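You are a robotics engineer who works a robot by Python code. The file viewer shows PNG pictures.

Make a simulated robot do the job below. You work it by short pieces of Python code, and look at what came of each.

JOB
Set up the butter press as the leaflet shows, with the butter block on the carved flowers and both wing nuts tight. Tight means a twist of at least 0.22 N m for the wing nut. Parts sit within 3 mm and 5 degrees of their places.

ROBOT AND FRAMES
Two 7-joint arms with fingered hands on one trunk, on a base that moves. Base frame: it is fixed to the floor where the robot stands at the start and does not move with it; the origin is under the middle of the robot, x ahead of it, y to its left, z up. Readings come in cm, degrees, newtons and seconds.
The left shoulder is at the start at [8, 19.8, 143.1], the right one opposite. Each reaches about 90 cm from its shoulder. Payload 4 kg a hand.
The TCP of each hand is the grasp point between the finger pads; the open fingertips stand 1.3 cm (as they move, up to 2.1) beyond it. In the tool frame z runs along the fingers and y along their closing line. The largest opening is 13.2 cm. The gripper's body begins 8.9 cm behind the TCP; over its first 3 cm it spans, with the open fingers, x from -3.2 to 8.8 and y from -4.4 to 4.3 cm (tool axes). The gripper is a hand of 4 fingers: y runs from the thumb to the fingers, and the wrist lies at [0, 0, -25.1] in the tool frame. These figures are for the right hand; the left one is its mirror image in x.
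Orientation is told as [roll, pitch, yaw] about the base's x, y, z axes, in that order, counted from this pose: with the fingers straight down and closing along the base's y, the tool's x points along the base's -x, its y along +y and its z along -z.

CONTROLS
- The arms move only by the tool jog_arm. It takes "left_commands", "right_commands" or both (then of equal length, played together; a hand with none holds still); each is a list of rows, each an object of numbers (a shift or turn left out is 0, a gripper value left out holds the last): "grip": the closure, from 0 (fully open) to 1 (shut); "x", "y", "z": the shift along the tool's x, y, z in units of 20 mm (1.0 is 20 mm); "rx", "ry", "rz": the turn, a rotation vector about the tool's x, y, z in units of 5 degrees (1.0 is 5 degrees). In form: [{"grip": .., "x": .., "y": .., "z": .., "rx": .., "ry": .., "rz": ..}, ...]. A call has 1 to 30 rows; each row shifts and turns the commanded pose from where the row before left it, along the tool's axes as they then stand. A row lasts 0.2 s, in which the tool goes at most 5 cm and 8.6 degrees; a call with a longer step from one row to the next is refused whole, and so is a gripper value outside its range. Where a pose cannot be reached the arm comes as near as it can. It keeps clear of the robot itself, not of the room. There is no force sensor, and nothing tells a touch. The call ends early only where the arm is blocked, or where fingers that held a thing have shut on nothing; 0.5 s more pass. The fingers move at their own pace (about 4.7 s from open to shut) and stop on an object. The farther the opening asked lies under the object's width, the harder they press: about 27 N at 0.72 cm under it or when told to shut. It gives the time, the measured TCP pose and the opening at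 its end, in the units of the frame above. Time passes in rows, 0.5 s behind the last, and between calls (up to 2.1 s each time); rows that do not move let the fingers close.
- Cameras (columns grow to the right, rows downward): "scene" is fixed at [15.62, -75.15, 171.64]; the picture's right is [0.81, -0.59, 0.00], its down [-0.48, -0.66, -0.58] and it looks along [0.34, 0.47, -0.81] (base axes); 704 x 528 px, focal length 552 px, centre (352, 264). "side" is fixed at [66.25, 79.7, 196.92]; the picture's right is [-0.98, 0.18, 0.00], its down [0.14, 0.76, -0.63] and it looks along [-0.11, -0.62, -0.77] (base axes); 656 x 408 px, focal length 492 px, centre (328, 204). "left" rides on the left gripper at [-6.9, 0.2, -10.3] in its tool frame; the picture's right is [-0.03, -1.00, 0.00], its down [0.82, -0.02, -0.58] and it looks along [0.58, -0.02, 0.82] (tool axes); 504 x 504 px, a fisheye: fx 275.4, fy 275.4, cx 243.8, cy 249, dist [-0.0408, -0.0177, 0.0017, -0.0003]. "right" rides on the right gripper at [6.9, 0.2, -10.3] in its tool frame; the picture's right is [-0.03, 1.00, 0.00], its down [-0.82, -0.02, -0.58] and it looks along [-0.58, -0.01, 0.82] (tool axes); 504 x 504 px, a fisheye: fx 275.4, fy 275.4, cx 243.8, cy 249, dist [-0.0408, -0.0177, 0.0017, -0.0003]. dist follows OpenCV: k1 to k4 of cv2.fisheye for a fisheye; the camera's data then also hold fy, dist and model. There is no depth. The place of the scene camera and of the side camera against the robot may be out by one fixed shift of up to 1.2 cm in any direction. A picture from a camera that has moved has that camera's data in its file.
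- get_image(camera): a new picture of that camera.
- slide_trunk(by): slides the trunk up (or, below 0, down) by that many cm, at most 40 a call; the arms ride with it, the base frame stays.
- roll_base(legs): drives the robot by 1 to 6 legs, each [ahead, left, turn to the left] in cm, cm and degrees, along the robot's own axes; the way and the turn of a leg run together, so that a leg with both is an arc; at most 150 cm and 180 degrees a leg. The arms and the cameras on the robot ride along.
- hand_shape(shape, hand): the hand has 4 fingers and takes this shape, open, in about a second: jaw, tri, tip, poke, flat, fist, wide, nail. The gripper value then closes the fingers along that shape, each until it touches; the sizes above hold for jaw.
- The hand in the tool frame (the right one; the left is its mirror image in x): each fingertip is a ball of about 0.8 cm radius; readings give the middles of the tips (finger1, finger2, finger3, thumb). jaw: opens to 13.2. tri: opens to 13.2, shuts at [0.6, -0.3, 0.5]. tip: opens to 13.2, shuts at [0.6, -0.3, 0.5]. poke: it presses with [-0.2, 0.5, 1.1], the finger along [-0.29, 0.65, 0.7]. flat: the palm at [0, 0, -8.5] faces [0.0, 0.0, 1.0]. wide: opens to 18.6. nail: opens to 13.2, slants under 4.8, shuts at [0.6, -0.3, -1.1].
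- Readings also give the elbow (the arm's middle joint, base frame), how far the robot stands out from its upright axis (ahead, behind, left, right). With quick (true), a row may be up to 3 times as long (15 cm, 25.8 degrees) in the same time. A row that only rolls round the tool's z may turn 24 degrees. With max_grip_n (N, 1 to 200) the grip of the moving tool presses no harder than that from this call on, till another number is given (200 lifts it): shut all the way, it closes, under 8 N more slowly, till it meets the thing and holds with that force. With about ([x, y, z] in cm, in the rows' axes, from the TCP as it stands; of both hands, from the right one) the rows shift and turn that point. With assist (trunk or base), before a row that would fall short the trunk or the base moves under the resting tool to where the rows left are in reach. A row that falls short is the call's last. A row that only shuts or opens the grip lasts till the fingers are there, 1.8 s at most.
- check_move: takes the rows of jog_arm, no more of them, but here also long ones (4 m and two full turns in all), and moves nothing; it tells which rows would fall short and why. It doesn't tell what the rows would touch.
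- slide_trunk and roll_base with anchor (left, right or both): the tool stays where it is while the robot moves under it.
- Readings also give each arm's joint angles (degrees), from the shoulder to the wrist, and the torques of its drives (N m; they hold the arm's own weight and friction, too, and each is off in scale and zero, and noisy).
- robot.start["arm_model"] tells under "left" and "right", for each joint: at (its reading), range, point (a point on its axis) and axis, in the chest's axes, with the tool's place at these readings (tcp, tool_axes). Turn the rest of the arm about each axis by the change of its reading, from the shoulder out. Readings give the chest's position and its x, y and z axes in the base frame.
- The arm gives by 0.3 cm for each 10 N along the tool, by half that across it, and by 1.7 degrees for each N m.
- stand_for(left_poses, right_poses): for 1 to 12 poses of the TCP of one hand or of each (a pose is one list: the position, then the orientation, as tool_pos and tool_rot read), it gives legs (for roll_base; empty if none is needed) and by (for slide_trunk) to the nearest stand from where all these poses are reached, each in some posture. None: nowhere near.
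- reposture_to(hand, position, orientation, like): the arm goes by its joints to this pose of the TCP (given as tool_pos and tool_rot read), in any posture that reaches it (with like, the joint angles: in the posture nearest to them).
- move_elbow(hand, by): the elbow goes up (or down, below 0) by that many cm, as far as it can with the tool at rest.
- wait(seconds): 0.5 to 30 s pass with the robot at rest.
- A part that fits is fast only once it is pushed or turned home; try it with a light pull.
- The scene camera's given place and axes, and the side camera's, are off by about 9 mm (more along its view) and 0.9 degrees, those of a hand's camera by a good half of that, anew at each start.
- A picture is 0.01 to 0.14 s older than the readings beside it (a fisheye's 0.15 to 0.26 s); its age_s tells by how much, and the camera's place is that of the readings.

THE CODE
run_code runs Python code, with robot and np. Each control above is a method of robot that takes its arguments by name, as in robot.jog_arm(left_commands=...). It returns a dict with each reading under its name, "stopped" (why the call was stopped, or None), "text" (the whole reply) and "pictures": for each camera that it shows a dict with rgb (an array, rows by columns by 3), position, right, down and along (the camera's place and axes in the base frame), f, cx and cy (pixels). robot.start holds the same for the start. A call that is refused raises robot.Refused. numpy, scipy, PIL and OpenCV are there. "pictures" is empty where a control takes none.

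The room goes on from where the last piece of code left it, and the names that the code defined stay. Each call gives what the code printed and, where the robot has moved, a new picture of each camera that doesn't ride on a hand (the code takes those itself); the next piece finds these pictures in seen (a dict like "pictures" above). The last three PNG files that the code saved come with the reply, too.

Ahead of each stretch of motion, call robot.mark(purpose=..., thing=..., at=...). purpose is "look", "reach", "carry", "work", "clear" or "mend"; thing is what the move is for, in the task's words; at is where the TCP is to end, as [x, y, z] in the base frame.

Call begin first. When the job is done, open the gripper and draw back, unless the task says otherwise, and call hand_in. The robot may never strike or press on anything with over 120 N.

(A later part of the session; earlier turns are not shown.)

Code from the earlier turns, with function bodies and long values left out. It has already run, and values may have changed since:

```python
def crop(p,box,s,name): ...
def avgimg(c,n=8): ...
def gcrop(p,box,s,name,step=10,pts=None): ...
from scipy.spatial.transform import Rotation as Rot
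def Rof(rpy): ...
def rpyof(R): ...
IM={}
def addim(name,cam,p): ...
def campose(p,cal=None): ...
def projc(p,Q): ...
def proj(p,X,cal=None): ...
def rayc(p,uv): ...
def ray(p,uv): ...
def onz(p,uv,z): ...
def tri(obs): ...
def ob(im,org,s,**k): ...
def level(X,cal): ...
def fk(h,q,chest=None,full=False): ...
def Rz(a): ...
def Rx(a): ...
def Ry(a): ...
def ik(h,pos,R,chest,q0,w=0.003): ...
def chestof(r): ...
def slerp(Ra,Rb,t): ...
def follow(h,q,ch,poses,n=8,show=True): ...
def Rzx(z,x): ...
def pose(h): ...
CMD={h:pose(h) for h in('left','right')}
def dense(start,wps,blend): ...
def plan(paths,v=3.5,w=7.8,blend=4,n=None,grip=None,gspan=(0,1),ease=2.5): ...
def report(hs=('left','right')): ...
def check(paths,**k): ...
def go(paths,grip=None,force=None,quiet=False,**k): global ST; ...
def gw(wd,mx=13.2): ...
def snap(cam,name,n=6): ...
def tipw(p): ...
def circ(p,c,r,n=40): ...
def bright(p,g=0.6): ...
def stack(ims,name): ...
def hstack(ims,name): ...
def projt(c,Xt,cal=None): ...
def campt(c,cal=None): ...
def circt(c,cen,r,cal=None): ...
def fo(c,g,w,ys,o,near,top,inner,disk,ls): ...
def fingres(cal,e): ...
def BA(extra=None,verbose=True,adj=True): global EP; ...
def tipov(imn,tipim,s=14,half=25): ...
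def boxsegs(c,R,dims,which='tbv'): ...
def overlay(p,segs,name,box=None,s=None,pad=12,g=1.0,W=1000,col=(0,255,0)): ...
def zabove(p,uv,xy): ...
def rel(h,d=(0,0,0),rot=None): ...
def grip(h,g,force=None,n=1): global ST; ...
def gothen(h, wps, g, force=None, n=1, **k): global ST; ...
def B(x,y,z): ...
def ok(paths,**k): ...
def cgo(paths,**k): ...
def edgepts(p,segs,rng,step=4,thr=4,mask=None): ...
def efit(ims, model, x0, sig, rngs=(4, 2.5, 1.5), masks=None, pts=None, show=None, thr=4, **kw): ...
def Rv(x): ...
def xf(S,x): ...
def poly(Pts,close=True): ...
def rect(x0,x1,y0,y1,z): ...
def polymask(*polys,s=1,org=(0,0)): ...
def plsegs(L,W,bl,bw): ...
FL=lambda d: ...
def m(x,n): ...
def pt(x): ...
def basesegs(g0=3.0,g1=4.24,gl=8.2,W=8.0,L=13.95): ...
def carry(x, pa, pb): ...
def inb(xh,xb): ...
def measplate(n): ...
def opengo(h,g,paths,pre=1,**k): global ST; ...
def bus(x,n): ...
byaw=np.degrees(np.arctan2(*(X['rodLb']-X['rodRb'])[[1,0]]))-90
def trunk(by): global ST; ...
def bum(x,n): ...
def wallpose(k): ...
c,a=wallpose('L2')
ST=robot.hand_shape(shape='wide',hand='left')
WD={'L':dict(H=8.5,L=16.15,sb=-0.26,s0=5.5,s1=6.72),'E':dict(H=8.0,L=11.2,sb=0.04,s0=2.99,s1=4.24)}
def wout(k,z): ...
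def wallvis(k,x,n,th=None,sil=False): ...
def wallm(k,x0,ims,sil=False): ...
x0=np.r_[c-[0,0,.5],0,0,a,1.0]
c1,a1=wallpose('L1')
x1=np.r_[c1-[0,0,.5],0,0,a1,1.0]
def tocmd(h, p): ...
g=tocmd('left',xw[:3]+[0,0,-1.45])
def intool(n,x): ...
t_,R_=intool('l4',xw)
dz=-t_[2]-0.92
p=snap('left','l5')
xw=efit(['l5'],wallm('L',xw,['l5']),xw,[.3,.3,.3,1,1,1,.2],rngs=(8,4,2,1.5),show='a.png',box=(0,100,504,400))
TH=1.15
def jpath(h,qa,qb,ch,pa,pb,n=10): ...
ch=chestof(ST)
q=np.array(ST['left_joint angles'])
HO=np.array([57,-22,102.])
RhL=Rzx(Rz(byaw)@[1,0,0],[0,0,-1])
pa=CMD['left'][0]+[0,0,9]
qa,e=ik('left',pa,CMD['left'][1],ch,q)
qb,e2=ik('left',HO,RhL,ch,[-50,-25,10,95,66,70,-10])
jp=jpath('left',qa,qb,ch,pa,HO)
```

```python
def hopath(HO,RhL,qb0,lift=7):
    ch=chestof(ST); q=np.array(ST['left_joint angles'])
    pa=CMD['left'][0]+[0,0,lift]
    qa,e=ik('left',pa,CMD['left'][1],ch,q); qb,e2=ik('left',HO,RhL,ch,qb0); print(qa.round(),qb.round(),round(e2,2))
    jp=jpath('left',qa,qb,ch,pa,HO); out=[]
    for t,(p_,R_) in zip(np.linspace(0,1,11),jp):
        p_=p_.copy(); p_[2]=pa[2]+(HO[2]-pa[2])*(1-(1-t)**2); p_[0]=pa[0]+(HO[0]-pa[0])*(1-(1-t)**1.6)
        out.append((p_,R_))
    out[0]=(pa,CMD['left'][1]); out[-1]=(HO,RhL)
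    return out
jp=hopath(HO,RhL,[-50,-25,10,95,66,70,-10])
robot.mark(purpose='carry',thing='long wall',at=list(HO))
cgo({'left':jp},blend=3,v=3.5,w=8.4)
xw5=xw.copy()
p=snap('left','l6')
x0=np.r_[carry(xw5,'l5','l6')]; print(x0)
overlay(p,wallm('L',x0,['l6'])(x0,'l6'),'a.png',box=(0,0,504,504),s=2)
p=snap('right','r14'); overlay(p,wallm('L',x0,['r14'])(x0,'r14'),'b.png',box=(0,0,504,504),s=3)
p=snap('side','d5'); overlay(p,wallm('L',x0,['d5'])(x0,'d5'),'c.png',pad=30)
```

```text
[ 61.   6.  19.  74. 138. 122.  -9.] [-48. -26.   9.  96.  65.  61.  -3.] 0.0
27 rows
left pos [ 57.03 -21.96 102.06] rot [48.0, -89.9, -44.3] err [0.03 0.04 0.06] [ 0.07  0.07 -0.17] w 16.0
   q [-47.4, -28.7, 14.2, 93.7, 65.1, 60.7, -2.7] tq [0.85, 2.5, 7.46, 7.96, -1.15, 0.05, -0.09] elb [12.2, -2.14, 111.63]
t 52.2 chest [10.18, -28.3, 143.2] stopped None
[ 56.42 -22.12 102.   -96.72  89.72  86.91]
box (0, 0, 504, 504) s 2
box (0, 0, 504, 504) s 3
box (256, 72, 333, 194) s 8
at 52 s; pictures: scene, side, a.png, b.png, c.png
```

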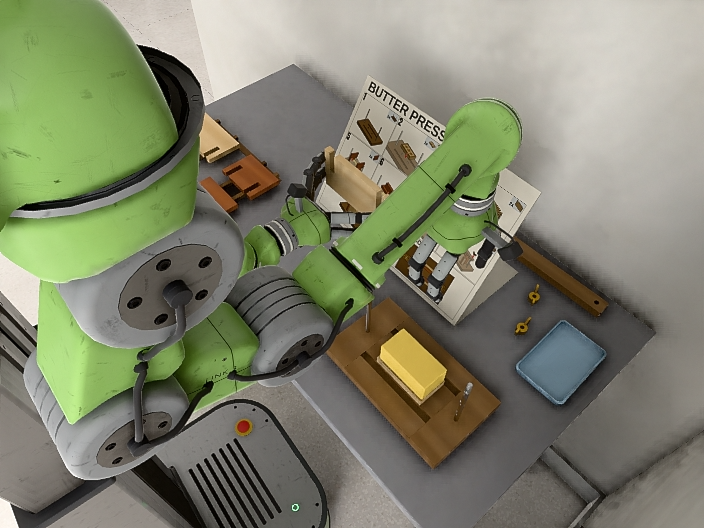

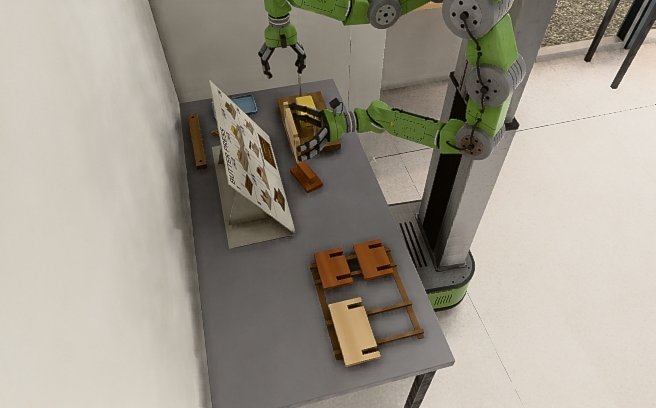

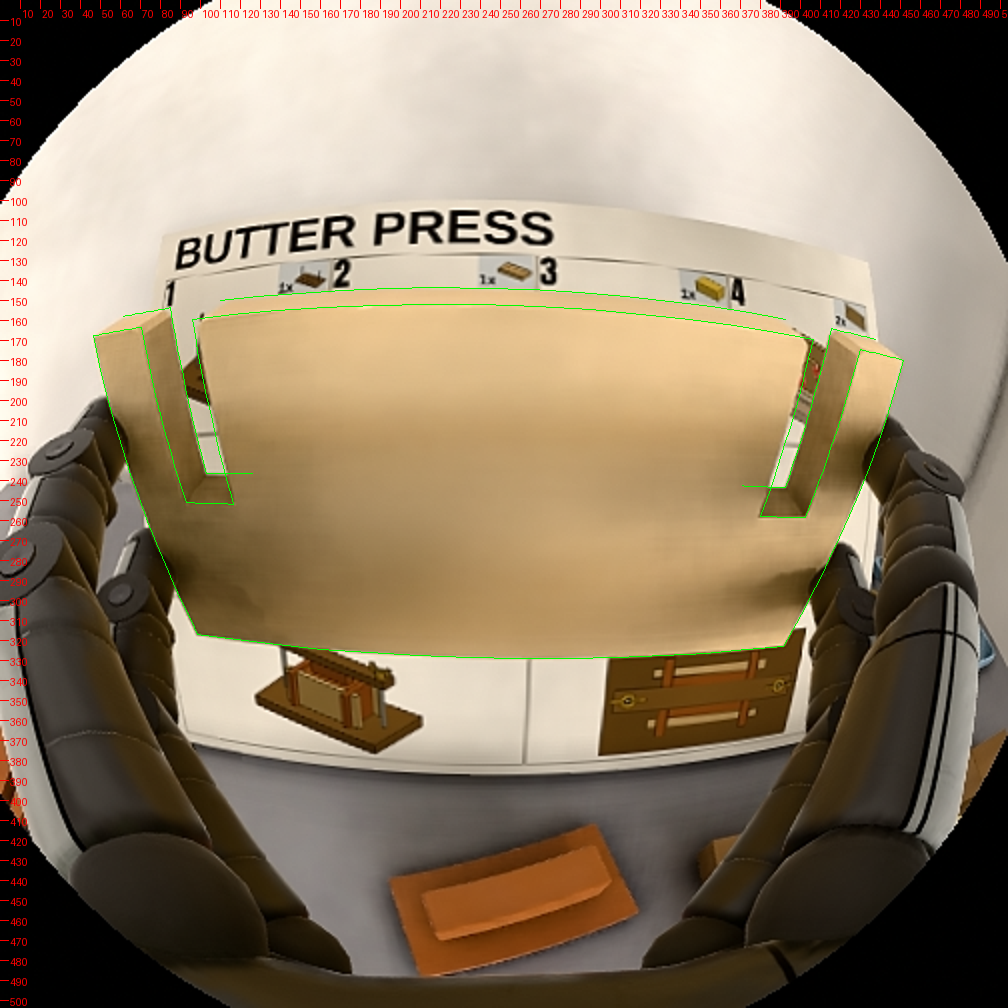

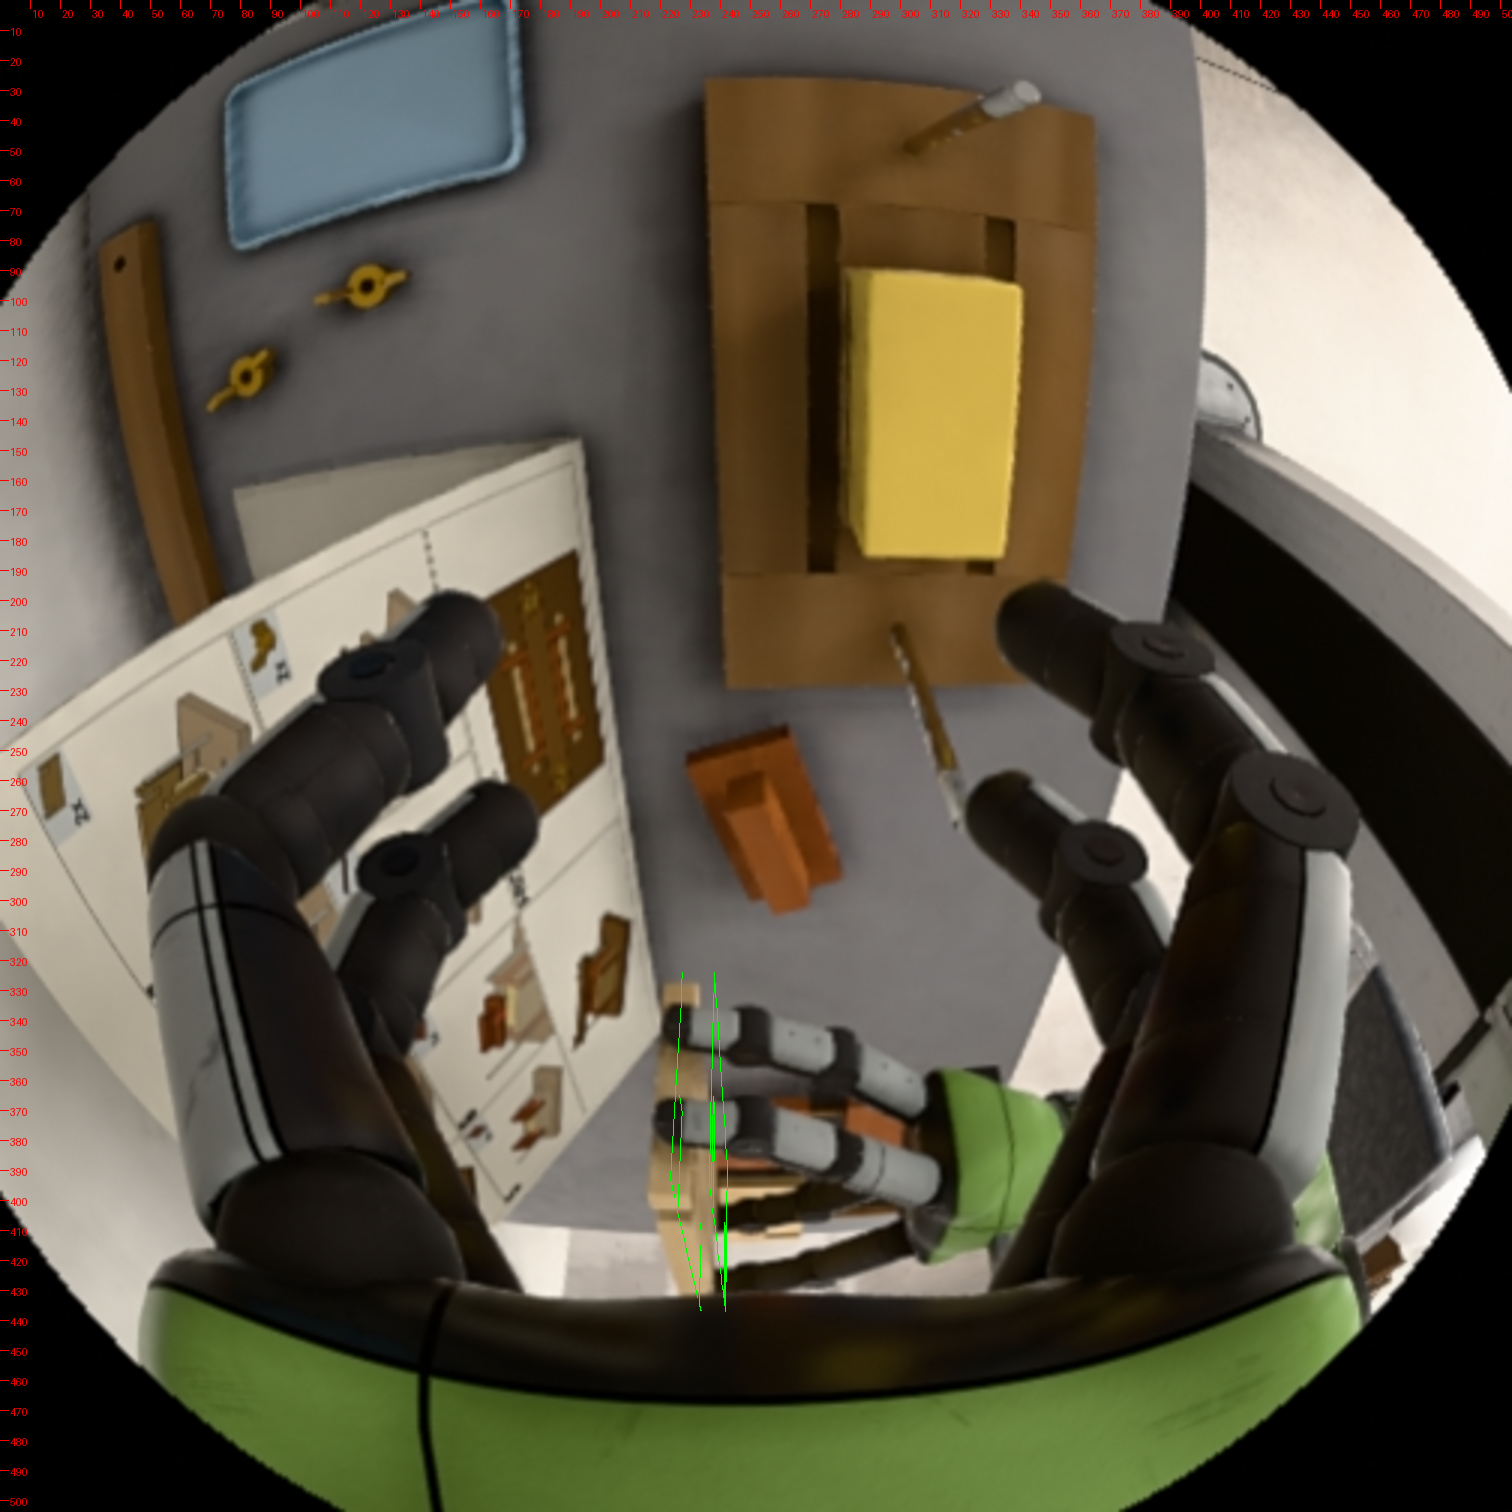

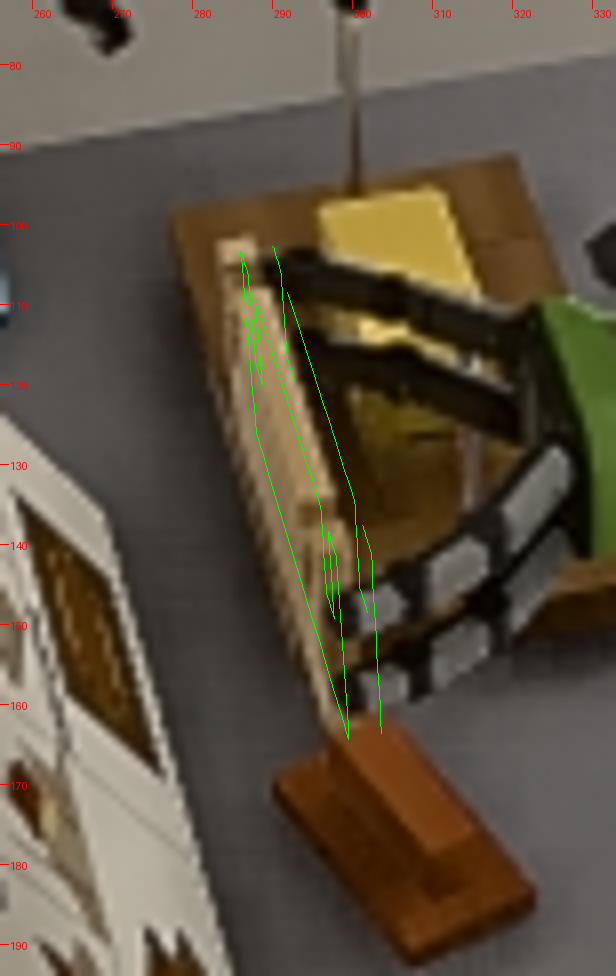

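```python
ob('r14',(0,0),3,barR=(120,264),nut2=(366.5,286),nut1=(246,377),leafR=(581,438),rodRb=(913,147),rodRt=(1027,94),rodLb=(897,630),gFRf=(806,203),gFRn=(837,204),gNRf=(986,215),gNRn=(1016,219),gFLf=(809,573),gFLn=(835,573),gNLf=(967,574),gNLn=(994,574),bFR=(705,79),bNR=(1094,117),bFL=(727,689),foot=(233,490),fhFL=(777,915),fhNL=(809,906),foNL=(843,877))
ob('l6',(0,0),2,leafTR=(868,263),leafL=(179,734),foFL=(389,881),foFR=(599,823),foNR=(639,911),fhNL=(436,941),fhFL=(421,897),fhFR=(599,845),fhNR=(612,883))
_fr=fingres
def fingres(cal,e): return np.r_[_fr(cal,e),(e[0]-.5)/.1]
X=BA(level,verbose=['ba','nu','f2','fo','le','ro','bF','bN'])
bc=np.mean([X[n] for n in X if n[0]=='g'],0); byaw=np.degrees(np.arctan2(*(X['rodLb']-X['rodRb'])[[1,0]]))-90; print(bc,byaw)
PRE={'L':Ry(90),'E':Ry(-90)}
def wallu(k,x0,ims,sil=False,keep=None):
    x0=np.array(x0); xx=np.r_[x0[:3],Rot.from_matrix(Rv(x0[3:6])@PRE[k]).as_euler('xyz',degrees=True)]
    V={n:wallvis(k,xx,n,sil=sil) for n in ims}
    def m(x,n):
        th=x[6] if len(x)>6 else TH
        O=np.array(wout(k,0)); return xf(np.array([O[i]+[0,0,s*th/2] for i,s in V[n]])@PRE[k].T,x)
    return m
x0=np.r_[57.0,-22.1,102,0,0,3.9]
xw=efit(['l6'],wallu('L',x0,['l6']),x0,[.3,.3,.3,1,1,1],rngs=(8,4,2,1.5),show='a.png',box=(0,100,504,400))
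overlay(IM['r14'],boxsegs(xw[:3],Rv(xw[3:6]),(TH,16.15,8.5)),'b.png',pad=30)
```

```text
scene [ 0.31 -0.11 -0.39  0.69  0.49  0.48] +- [0.16 0.21 0.15 0.11 0.08 0.07]
side [ 0.08  0.69  1.09 -0.41  0.16  0.22] +- [0.32 0.33 0.23 0.13 0.13 0.1 ]
left [-0.09 -0.31  1.39 -0.17 -0.47 -0.08] +- [0.03 0.05 0.06 0.12 0.11 0.06]
right [-0.16 -0.34 -0.35  0.21 -0.35 -0.16] +- [0.03 0.05 0.06 0.1  0.1  0.06]
EP [ 0.47  0.77  0.78  0.9   6.88 -1.77  5.66 -1.61] res [  0.1   0.    2.5   0.4  -0.8  -0.6  -0.7   0.6   0.2   0.6  -0.2   0.7  -1.7   0.3   0.5  -0.9   0.5  -0.1   0.6  -0.5  -0.6  -0.4  -1.6   0.7   1.    0.9
  -0.6  -0.   -0.3   0.9   0.6  -0.2   0.    1.2 -23.7  -1.9   0.1   0.7   1.    0.6   0.3  -0.7  -0.7   0.6  -0.3  -0.2  -0.4  -0.1  -0.1  -0.5  -0.3]
right0 [ 0.03 -0.02 -0.01 -0.05  0.11 -0.1 ]
left0 [-0.06  0.03  0.04  0.06 -0.1   0.08]
r4 [ 0.    0.06  0.05 -0.02 -0.03 -0.04]
r14 [ 0.   -0.01 -0.08 -0.01 -0.    0.06]
r1 [-0.09 -0.05  0.12 -0.02  0.02  0.06]
r2 [ 0.05  0.17 -0.13 -0.03 -0.08 -0.02]
r8 [ 0.54  0.33  0.19  0.41 -0.03 -0.14]
r9 [ 0.05 -0.06  0.02  0.16  0.03 -0.1 ]
l6 [ 0.02  0.01  0.08  0.03  0.02 -0.07]
l1 [-0.04 -0.01 -0.05 -0.08 -0.06 -0.02]
l2 [-0.01 -0.06 -0.02 -0.06 -0.06  0.09]
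bFL [ 56.21 -33.47  82.76] {'scene0': 0.4, 'right0': 0.2, 'left0': 0.1, 'side0': 0.3, 'r4': 0.3, 'r14': 0.3}
bFLb [ 56.17 -33.46  80.54] {'left0': 0.1, 'side0': 0.2}
bFR [ 58.07 -61.39  82.75] {'scene0': 0.3, 'right0': 0.2, 'side0': 0.3, 'r14': 0.1}
bNL [ 40.23 -34.55  82.75] {'scene0': 0.8, 'right0': 0.2, 'r1': 0.2, 'r2': 0.3, 'r4': 0.3}
bNLb [ 40.21 -34.54  80.51] {'r1': 0.3, 'right0': 0.3, 'r2': 0.2}
bNR [ 42.15 -62.33  82.76] {'scene0': 0.9, 'right0': 0.4, 'r14': 0.5}
barL [ 85.83 -36.23  81.66] {'side0': 0.1, 'r8': 0.1, 'r9': 0.1}
barR [ 88.07 -58.04  81.69] {'scene0': 0.2, 'right0': 0.2, 'side0': 0.2, 'r8': 0.1, 'r9': 0.2, 'r14': 0.5}
f2 [ 49.18 -47.95  84.24] {'r8': 0.1, 'r9': 0.1, 's2': 0.1}
foFL [ 54.2  -17.73  81.33] {'left0': 0.5, 'side0': 0.7, 'r1': 0.1, 'r2': 0.2, 'l6': 0.6}
foFR [ 58.16 -27.72  81.47] {'scene0': 1.2, 'left0': 0.6, 'side0': 0.6, 'r4': 0.7, 'l6': 1.1}
foNL [ 48.87 -19.85  81.42] {'scene0': 0.5, 'left0': 0.4, 'side0': 0.3, 'r1': 1.0, 'r2': 1.2, 'r4': 0.7, 'r14': 1.0}
foNLb [ 48.89 -19.87  80.01] {'r1': 0.2, 'r2': 0.1}
foNR [ 52.93 -29.79  81.42] {'scene0': 0.7, 'left0': 0.5, 'r4': 0.2, 'l6': 0.2}
foot [ 82.51 -43.38  79.82] {'r8': 0.6, 'r9': 0.5, 'scene0': 0.0, 'r14': 0.3}
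leafL [59.98 -2.96 80.36] {'left0': 0.3, 'scene0': 0.2, 'side0': 1.0, 'r1': 0.4, 'l1': 0.6, 'l6': 3.2}
leafR [ 63.11 -44.99  80.52] {'scene0': 0.2, 'right0': 1.6, 'side0': 0.4, 'l1': 0.4, 'r4': 0.7, 'r8': 0.4, 'r9': 0.4, 'r14': 0.3}
leafTL [ 75.15  -1.86 106.42] {'scene0': 0.3, 'side0': 0.4}
leafTR [ 78.18 -43.73 106.52] {'scene0': 0.1, 'side0': 0.1, 'l6': 0.1}
nut1 [ 80.1  -49.61  80.84] {'r8': 0.4, 'r9': 0.3, 'scene0': 0.1, 'r14': 0.2}
nut2 [ 72.92 -53.04  80.91] {'r8': 0.1, 'r9': 0.1, 'scene0': 0.1, 'r14': 0.0}
rodLb [ 48.45 -37.02  82.84] {'scene0': 0.4, 'right0': 0.1, 'left0': 0.1, 'r1': 0.2, 'r8': 0.2, 'r14': 0.5}
rodLt [ 48.46 -37.    96.38] {'scene0': 0.6, 'right0': 0.2, 'r1': 0.1}
rodRb [ 49.92 -59.01  82.8 ] {'scene0': 0.3, 'right0': 0.4, 'side0': 0.3, 'r4': 0.5, 'r8': 0.4, 'r9': 0.3, 'r14': 0.7}
rodRt [ 49.87 -58.92  96.58] {'scene0': 0.1, 'side0': 0.2, 'r14': 0.1}
[ 49.15 -48.01  82.76] 3.8324500634464584
fit [57.067, -22.087, 101.926, 0.033, -0.067, 3.617] n {'l6': 400} medres 0.23 sd [0.   0.01 0.   0.04 0.05 0.06]
box (0, 100, 504, 400) s 2
box (186, 297, 268, 469) s 5
at 52 s; pictures: a.png, b.png
```

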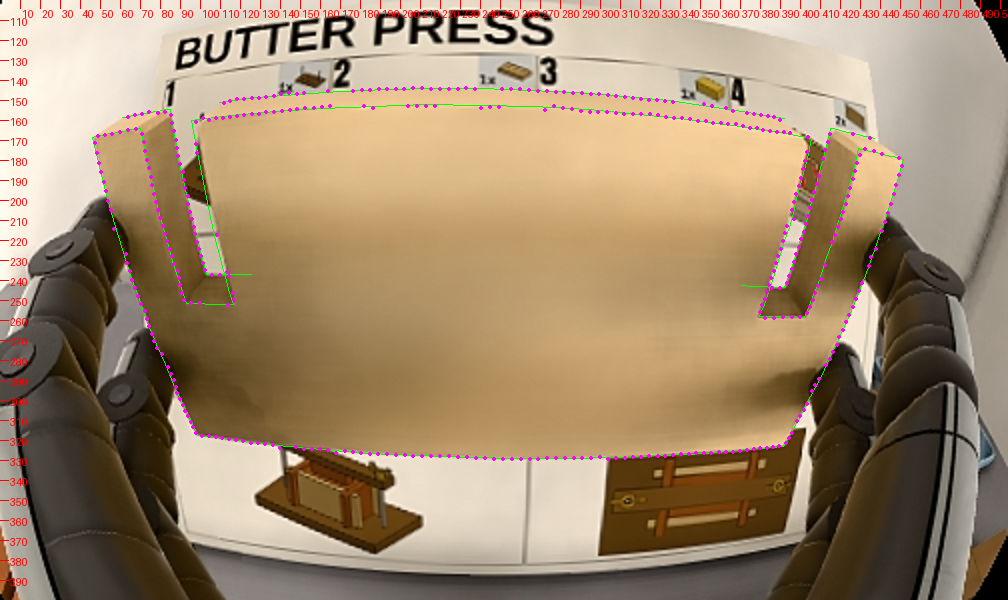

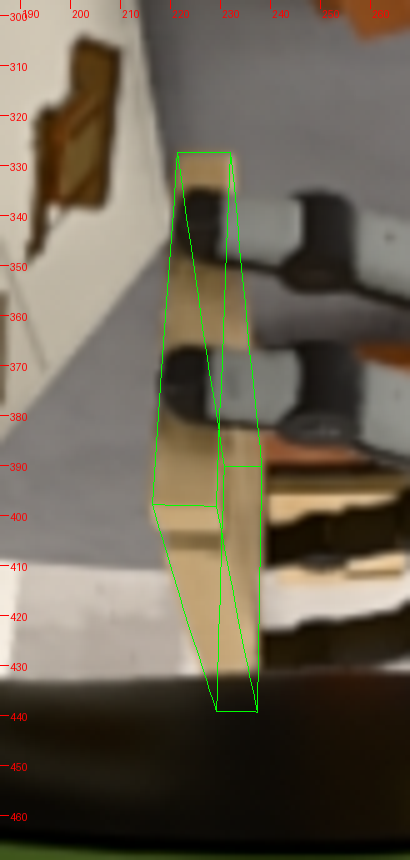

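```python
g=xw[:3]+[0,0,4.25-.45]; Rg=Rof([0,0,90+xw[5]])
robot.mark(purpose='reach',thing='long wall',at=list(g))
cgo({'right':[([57.5,-38,111],Rg),(g+[0,0,5],Rg),(g,Rg)]},blend=3,v=3,grip={'right':gw(3.0)})
print(ST['right_fingertips'])
p=snap('right','r15'); overlay(p,boxsegs(xw[:3],Rv(xw[3:6]),(TH,16.15,8.5),'t'),'b.png',box=(0,0,504,504),s=2.5)
p=snap('left','l7'); gcrop(p,(0,0,504,400),2.5,'a.png')
```

```text
13 rows
right pos [ 57.24 -22.08 105.74] rot [0.1, 0.0, 93.7] err [0.17 0.01 0.01] [-0.01  0.1   0.08] w 3.01
   q [-33.4, -0.6, 71.7, 38.3, 125.3, 140.9, -24.9] tq [0.44, 11.49, 13.34, 5.5, 0.13, -0.08, 0.17] elb [32.14, -38.7, 124.29]
t 55.2 chest [10.17, -28.16, 143.02] stopped None
[[1.81, 2.3, 0.58], [-1.83, 2.29, 0.46], [-1.79, -2.34, 0.46], [1.71, -2.35, 0.42]]
box (0, 0, 504, 504) s 2.5
at 55 s; pictures: scene, side, b.png, a.png
```

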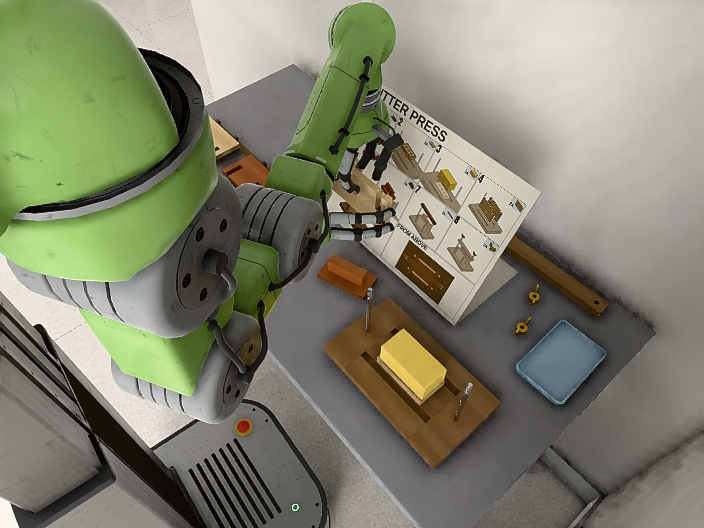

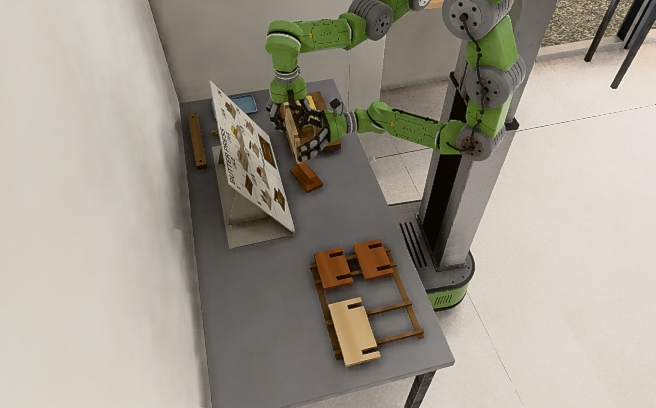

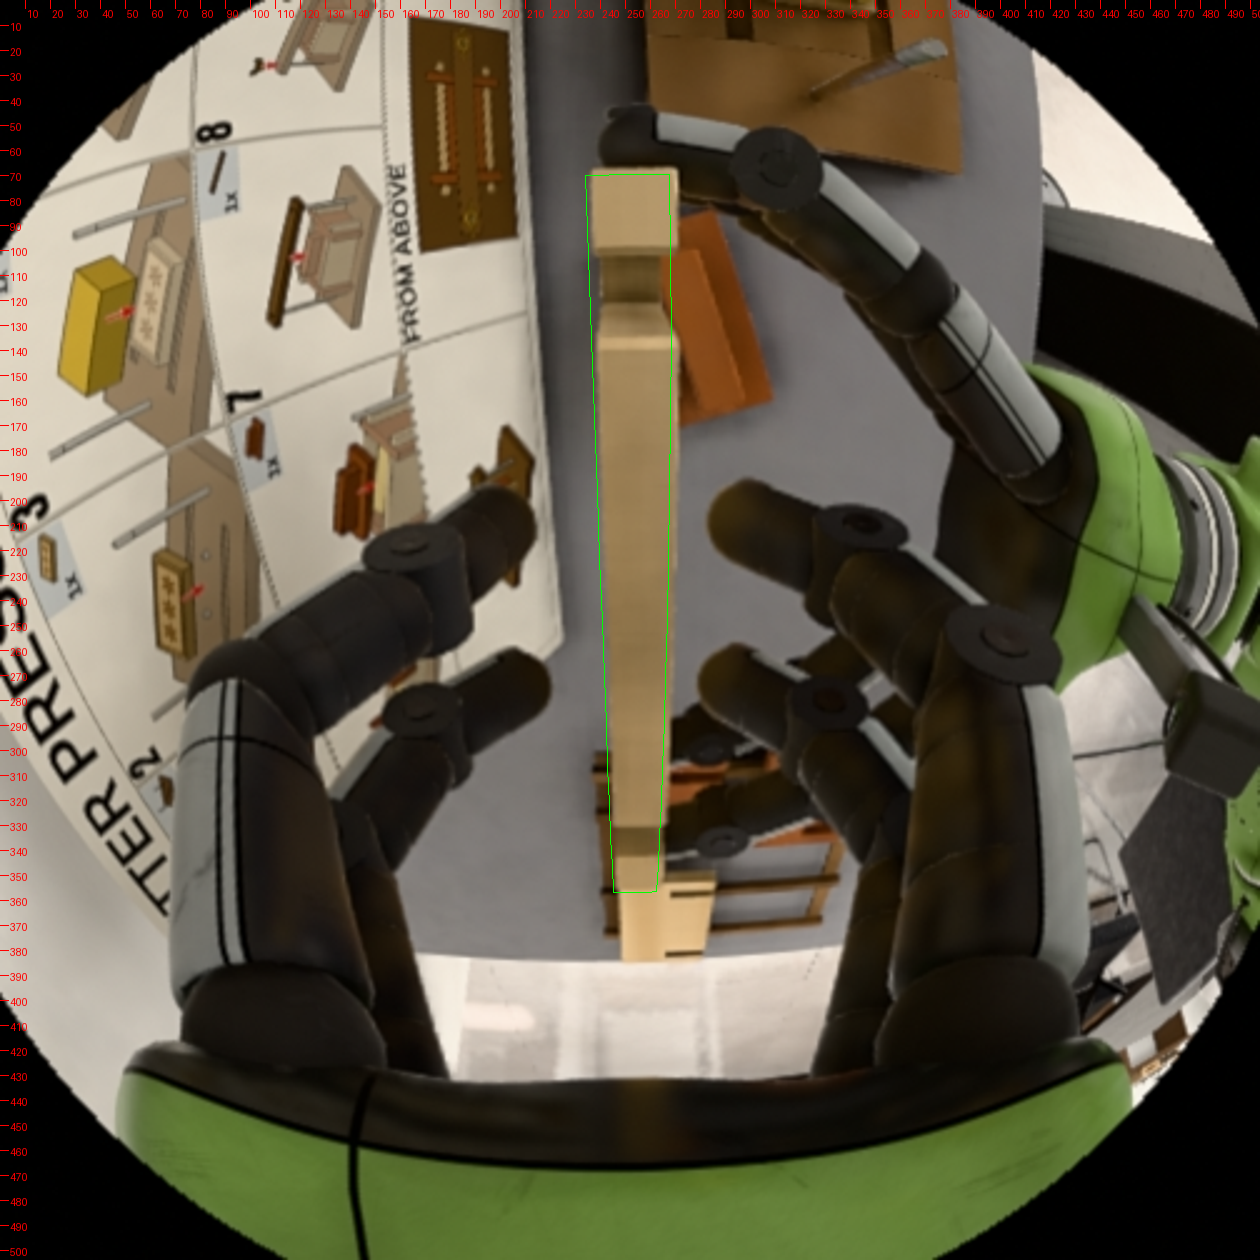

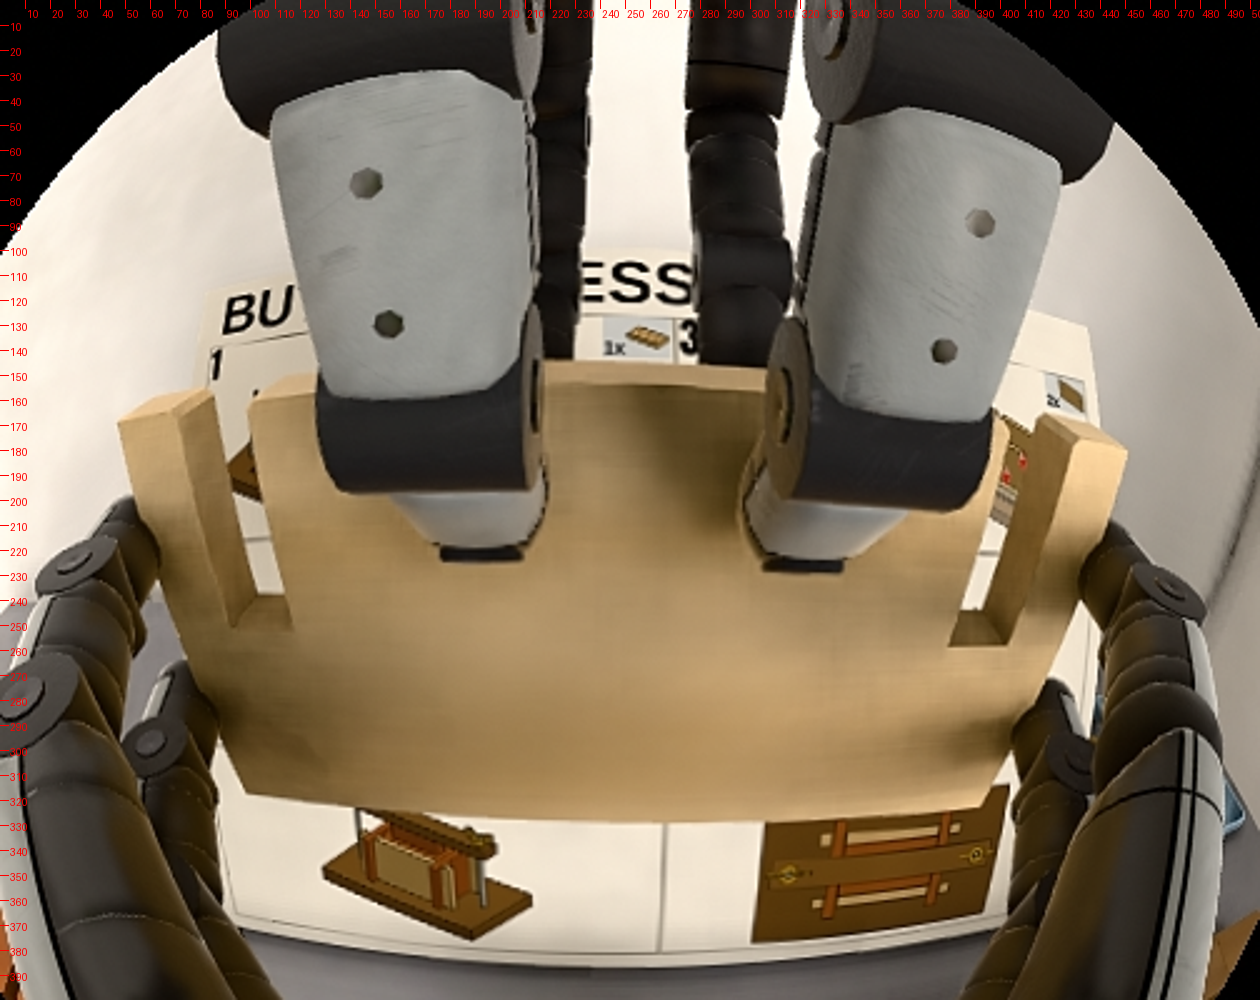

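```python
gothen('right',[rel('right',Rz(byaw)@[-.26,0,0])],1.0,force=22)
p=snap('right','r16'); gcrop(p,(150,40,350,380),4,'b.png')
p=snap('left','l8'); gcrop(p,(0,0,504,400),2.5,'a.png'); report(['left'])
```

```text
right pos [ 56.99 -22.06 105.71] rot [0.0, 0.1, 93.8] err [ 0.18  0.04 -0.02] [-0.1  -0.01  0.18] w 0.87
   q [-33.6, -1.2, 72.1, 38.6, 125.0, 141.1, -24.9] tq [0.26, 12.28, 13.88, 5.95, 0.04, 0.05, 0.26] elb [31.93, -38.65, 124.36]
t 57.6 chest [10.18, -28.15, 143.02] stopped None
   tips [[1.9, 1.13, 0.57], [-1.82, 1.02, 0.38], [-1.73, -1.11, 0.39], [1.85, -1.08, 0.49]]
left pos [ 57.09 -21.94 102.  ] rot [62.4, -89.7, -58.7] err [0.09 0.06 0.  ] [ 0.26  0.16 -0.17] w 16.0
   q [-47.6, -28.9, 14.5, 94.1, 65.4, 60.7, -3.3] tq [0.51, 2.05, 6.92, 7.24, -0.89, 0.2, -0.13] elb [11.68, -1.88, 111.41]
t 57.6 chest [10.18, -28.15, 143.02] stopped None
at 58 s; pictures: scene, side, b.png, a.png
```

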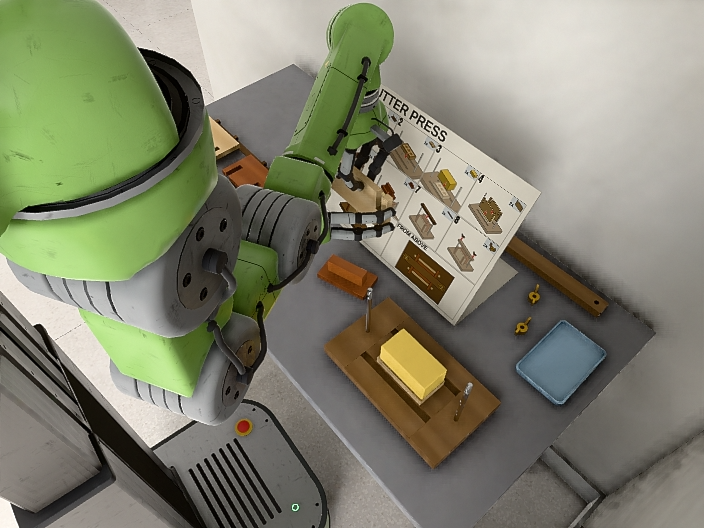

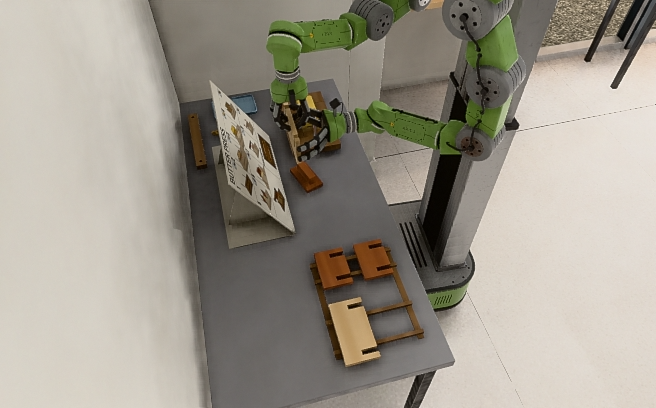

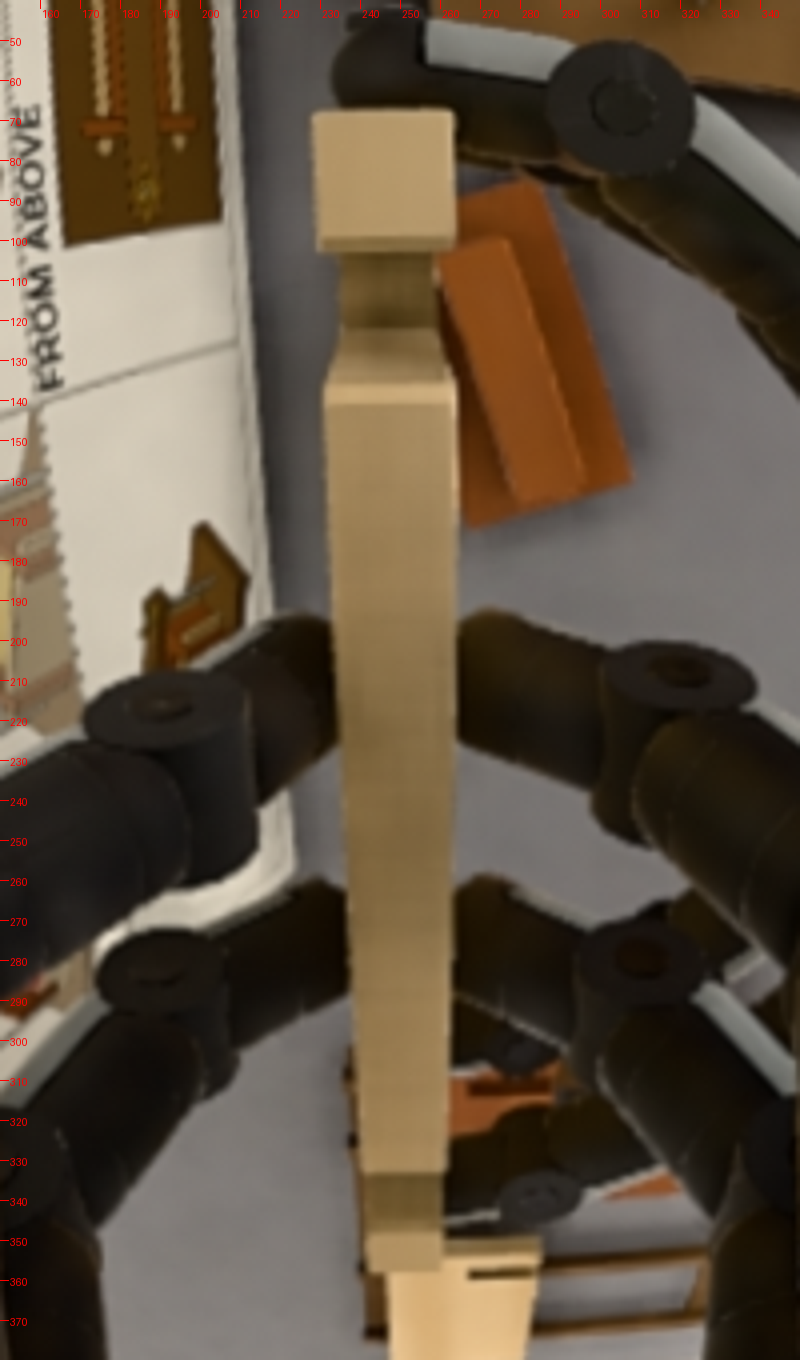

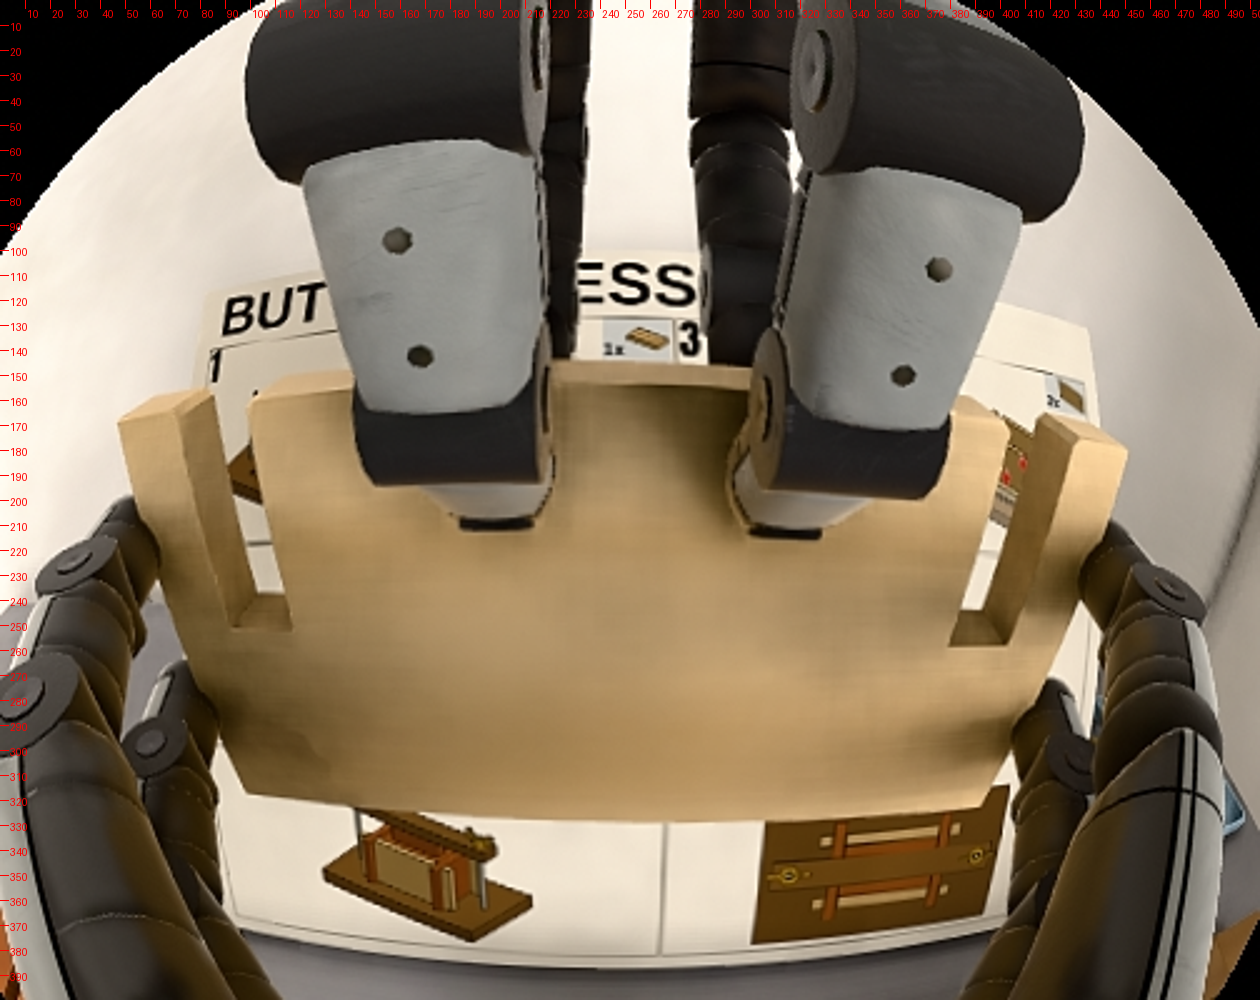

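```python
robot.mark(purpose='clear',thing='long wall',at=list(HO))
grip('left',0.0)
p=snap('left','l9')
mkl=polymask([(340,0),(570,0),(565,545),(345,545)],[(715,0),(960,0),(960,555),(715,555)],s=2.5)
xw=efit(['l9'],wallu('L',xw,['l9']),xw,[.3,.3,.3,2,2,2],rngs=(8,4,2,1.5),show='a.png',box=(0,100,504,400),masks={'l9':mkl})
p=snap('right','r17'); report(['right'])
def ltop(x,n):
    t=x[6]/2; d=WD['L']; h=d['H']/2; l=d['L']/2; S=[]; ch=.15
    for sx in(-t,t):
        S+=[((sx,-l,h),(sx,-d['s1']-ch,h)),((sx,-d['s0']+ch,h),(sx,d['s0']-ch,h)),((sx,d['s1']+ch,h),(sx,l,h)),((sx,-d['s1']+.1,-d['sb']),(sx,-d['s0'],-d['sb'])),((sx,-d['s0'],-d['sb']),(sx,-d['s0'],h-.5))]
    S+=[((-t,-l,h),(t,-l,h)),((-t,l,h),(t,l,h)),((-t,-d['s0'],-d['sb']),(t,-d['s0'],-d['sb']))]
    return xf(S,x)
xr=efit(['r17'],ltop,np.r_[xw[:6],1.18],[.3,.3,.3,.2,2,1,.05],rngs=(6,3,2,1.5),show='b.png')
print(intool('r17',xr))
```

```text
left pos [ 57.13 -22.02 101.99] rot [50.7, -89.8, -47.0] err [ 0.13 -0.02 -0.01] [ 0.15  0.14 -0.17] w 18.46
   q [-47.8, -28.8, 14.5, 94.0, 65.5, 61.0, -3.5] tq [0.02, 2.2, 7.35, 6.8, -0.84, 0.14, -0.13] elb [11.89, -1.84, 111.05]
t 59.7 chest [10.17, -28.15, 143.02] stopped None
   tips [[-1.79, 10.1, -1.07], [1.8, 10.16, -1.21], [1.81, -10.2, -1.34], [-1.78, -10.12, -1.31]]
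fit [57.016, -22.142, 102.048, 0.59, -0.298, 3.64] n {'l9': 336} medres 0.2 sd [0.   0.01 0.   0.04 0.05 0.06]
box (0, 100, 504, 400) s 2
right pos [ 57.03 -22.08 105.72] rot [0.0, 0.0, 93.8] err [ 0.22  0.02 -0.01] [0.   0.   0.18] w 0.87
   q [-33.6, -1.5, 72.3, 38.8, 125.0, 141.2, -24.9] tq [0.54, 11.96, 13.56, 5.4, 0.06, 0.07, 0.18] elb [31.85, -38.52, 124.31]
t 59.7 chest [10.17, -28.15, 143.02] stopped None
fit [56.934, -22.06, 101.971, 1.538, 0.279, 3.664, 1.232] n {'r17': 145} medres 0.15 sd [0.01 0.03 0.07 0.5  0.14 0.03 0.01]
box (216, 55, 276, 370) s 3
(array([-0.03,  0.09,  3.75]), array([[ 0.  , -1.  ,  0.03],
       [-1.  , -0.  , -0.  ],
       [ 0.  , -0.03, -1.  ]]))
at 60 s; pictures: scene, side, a.png, b.png
```

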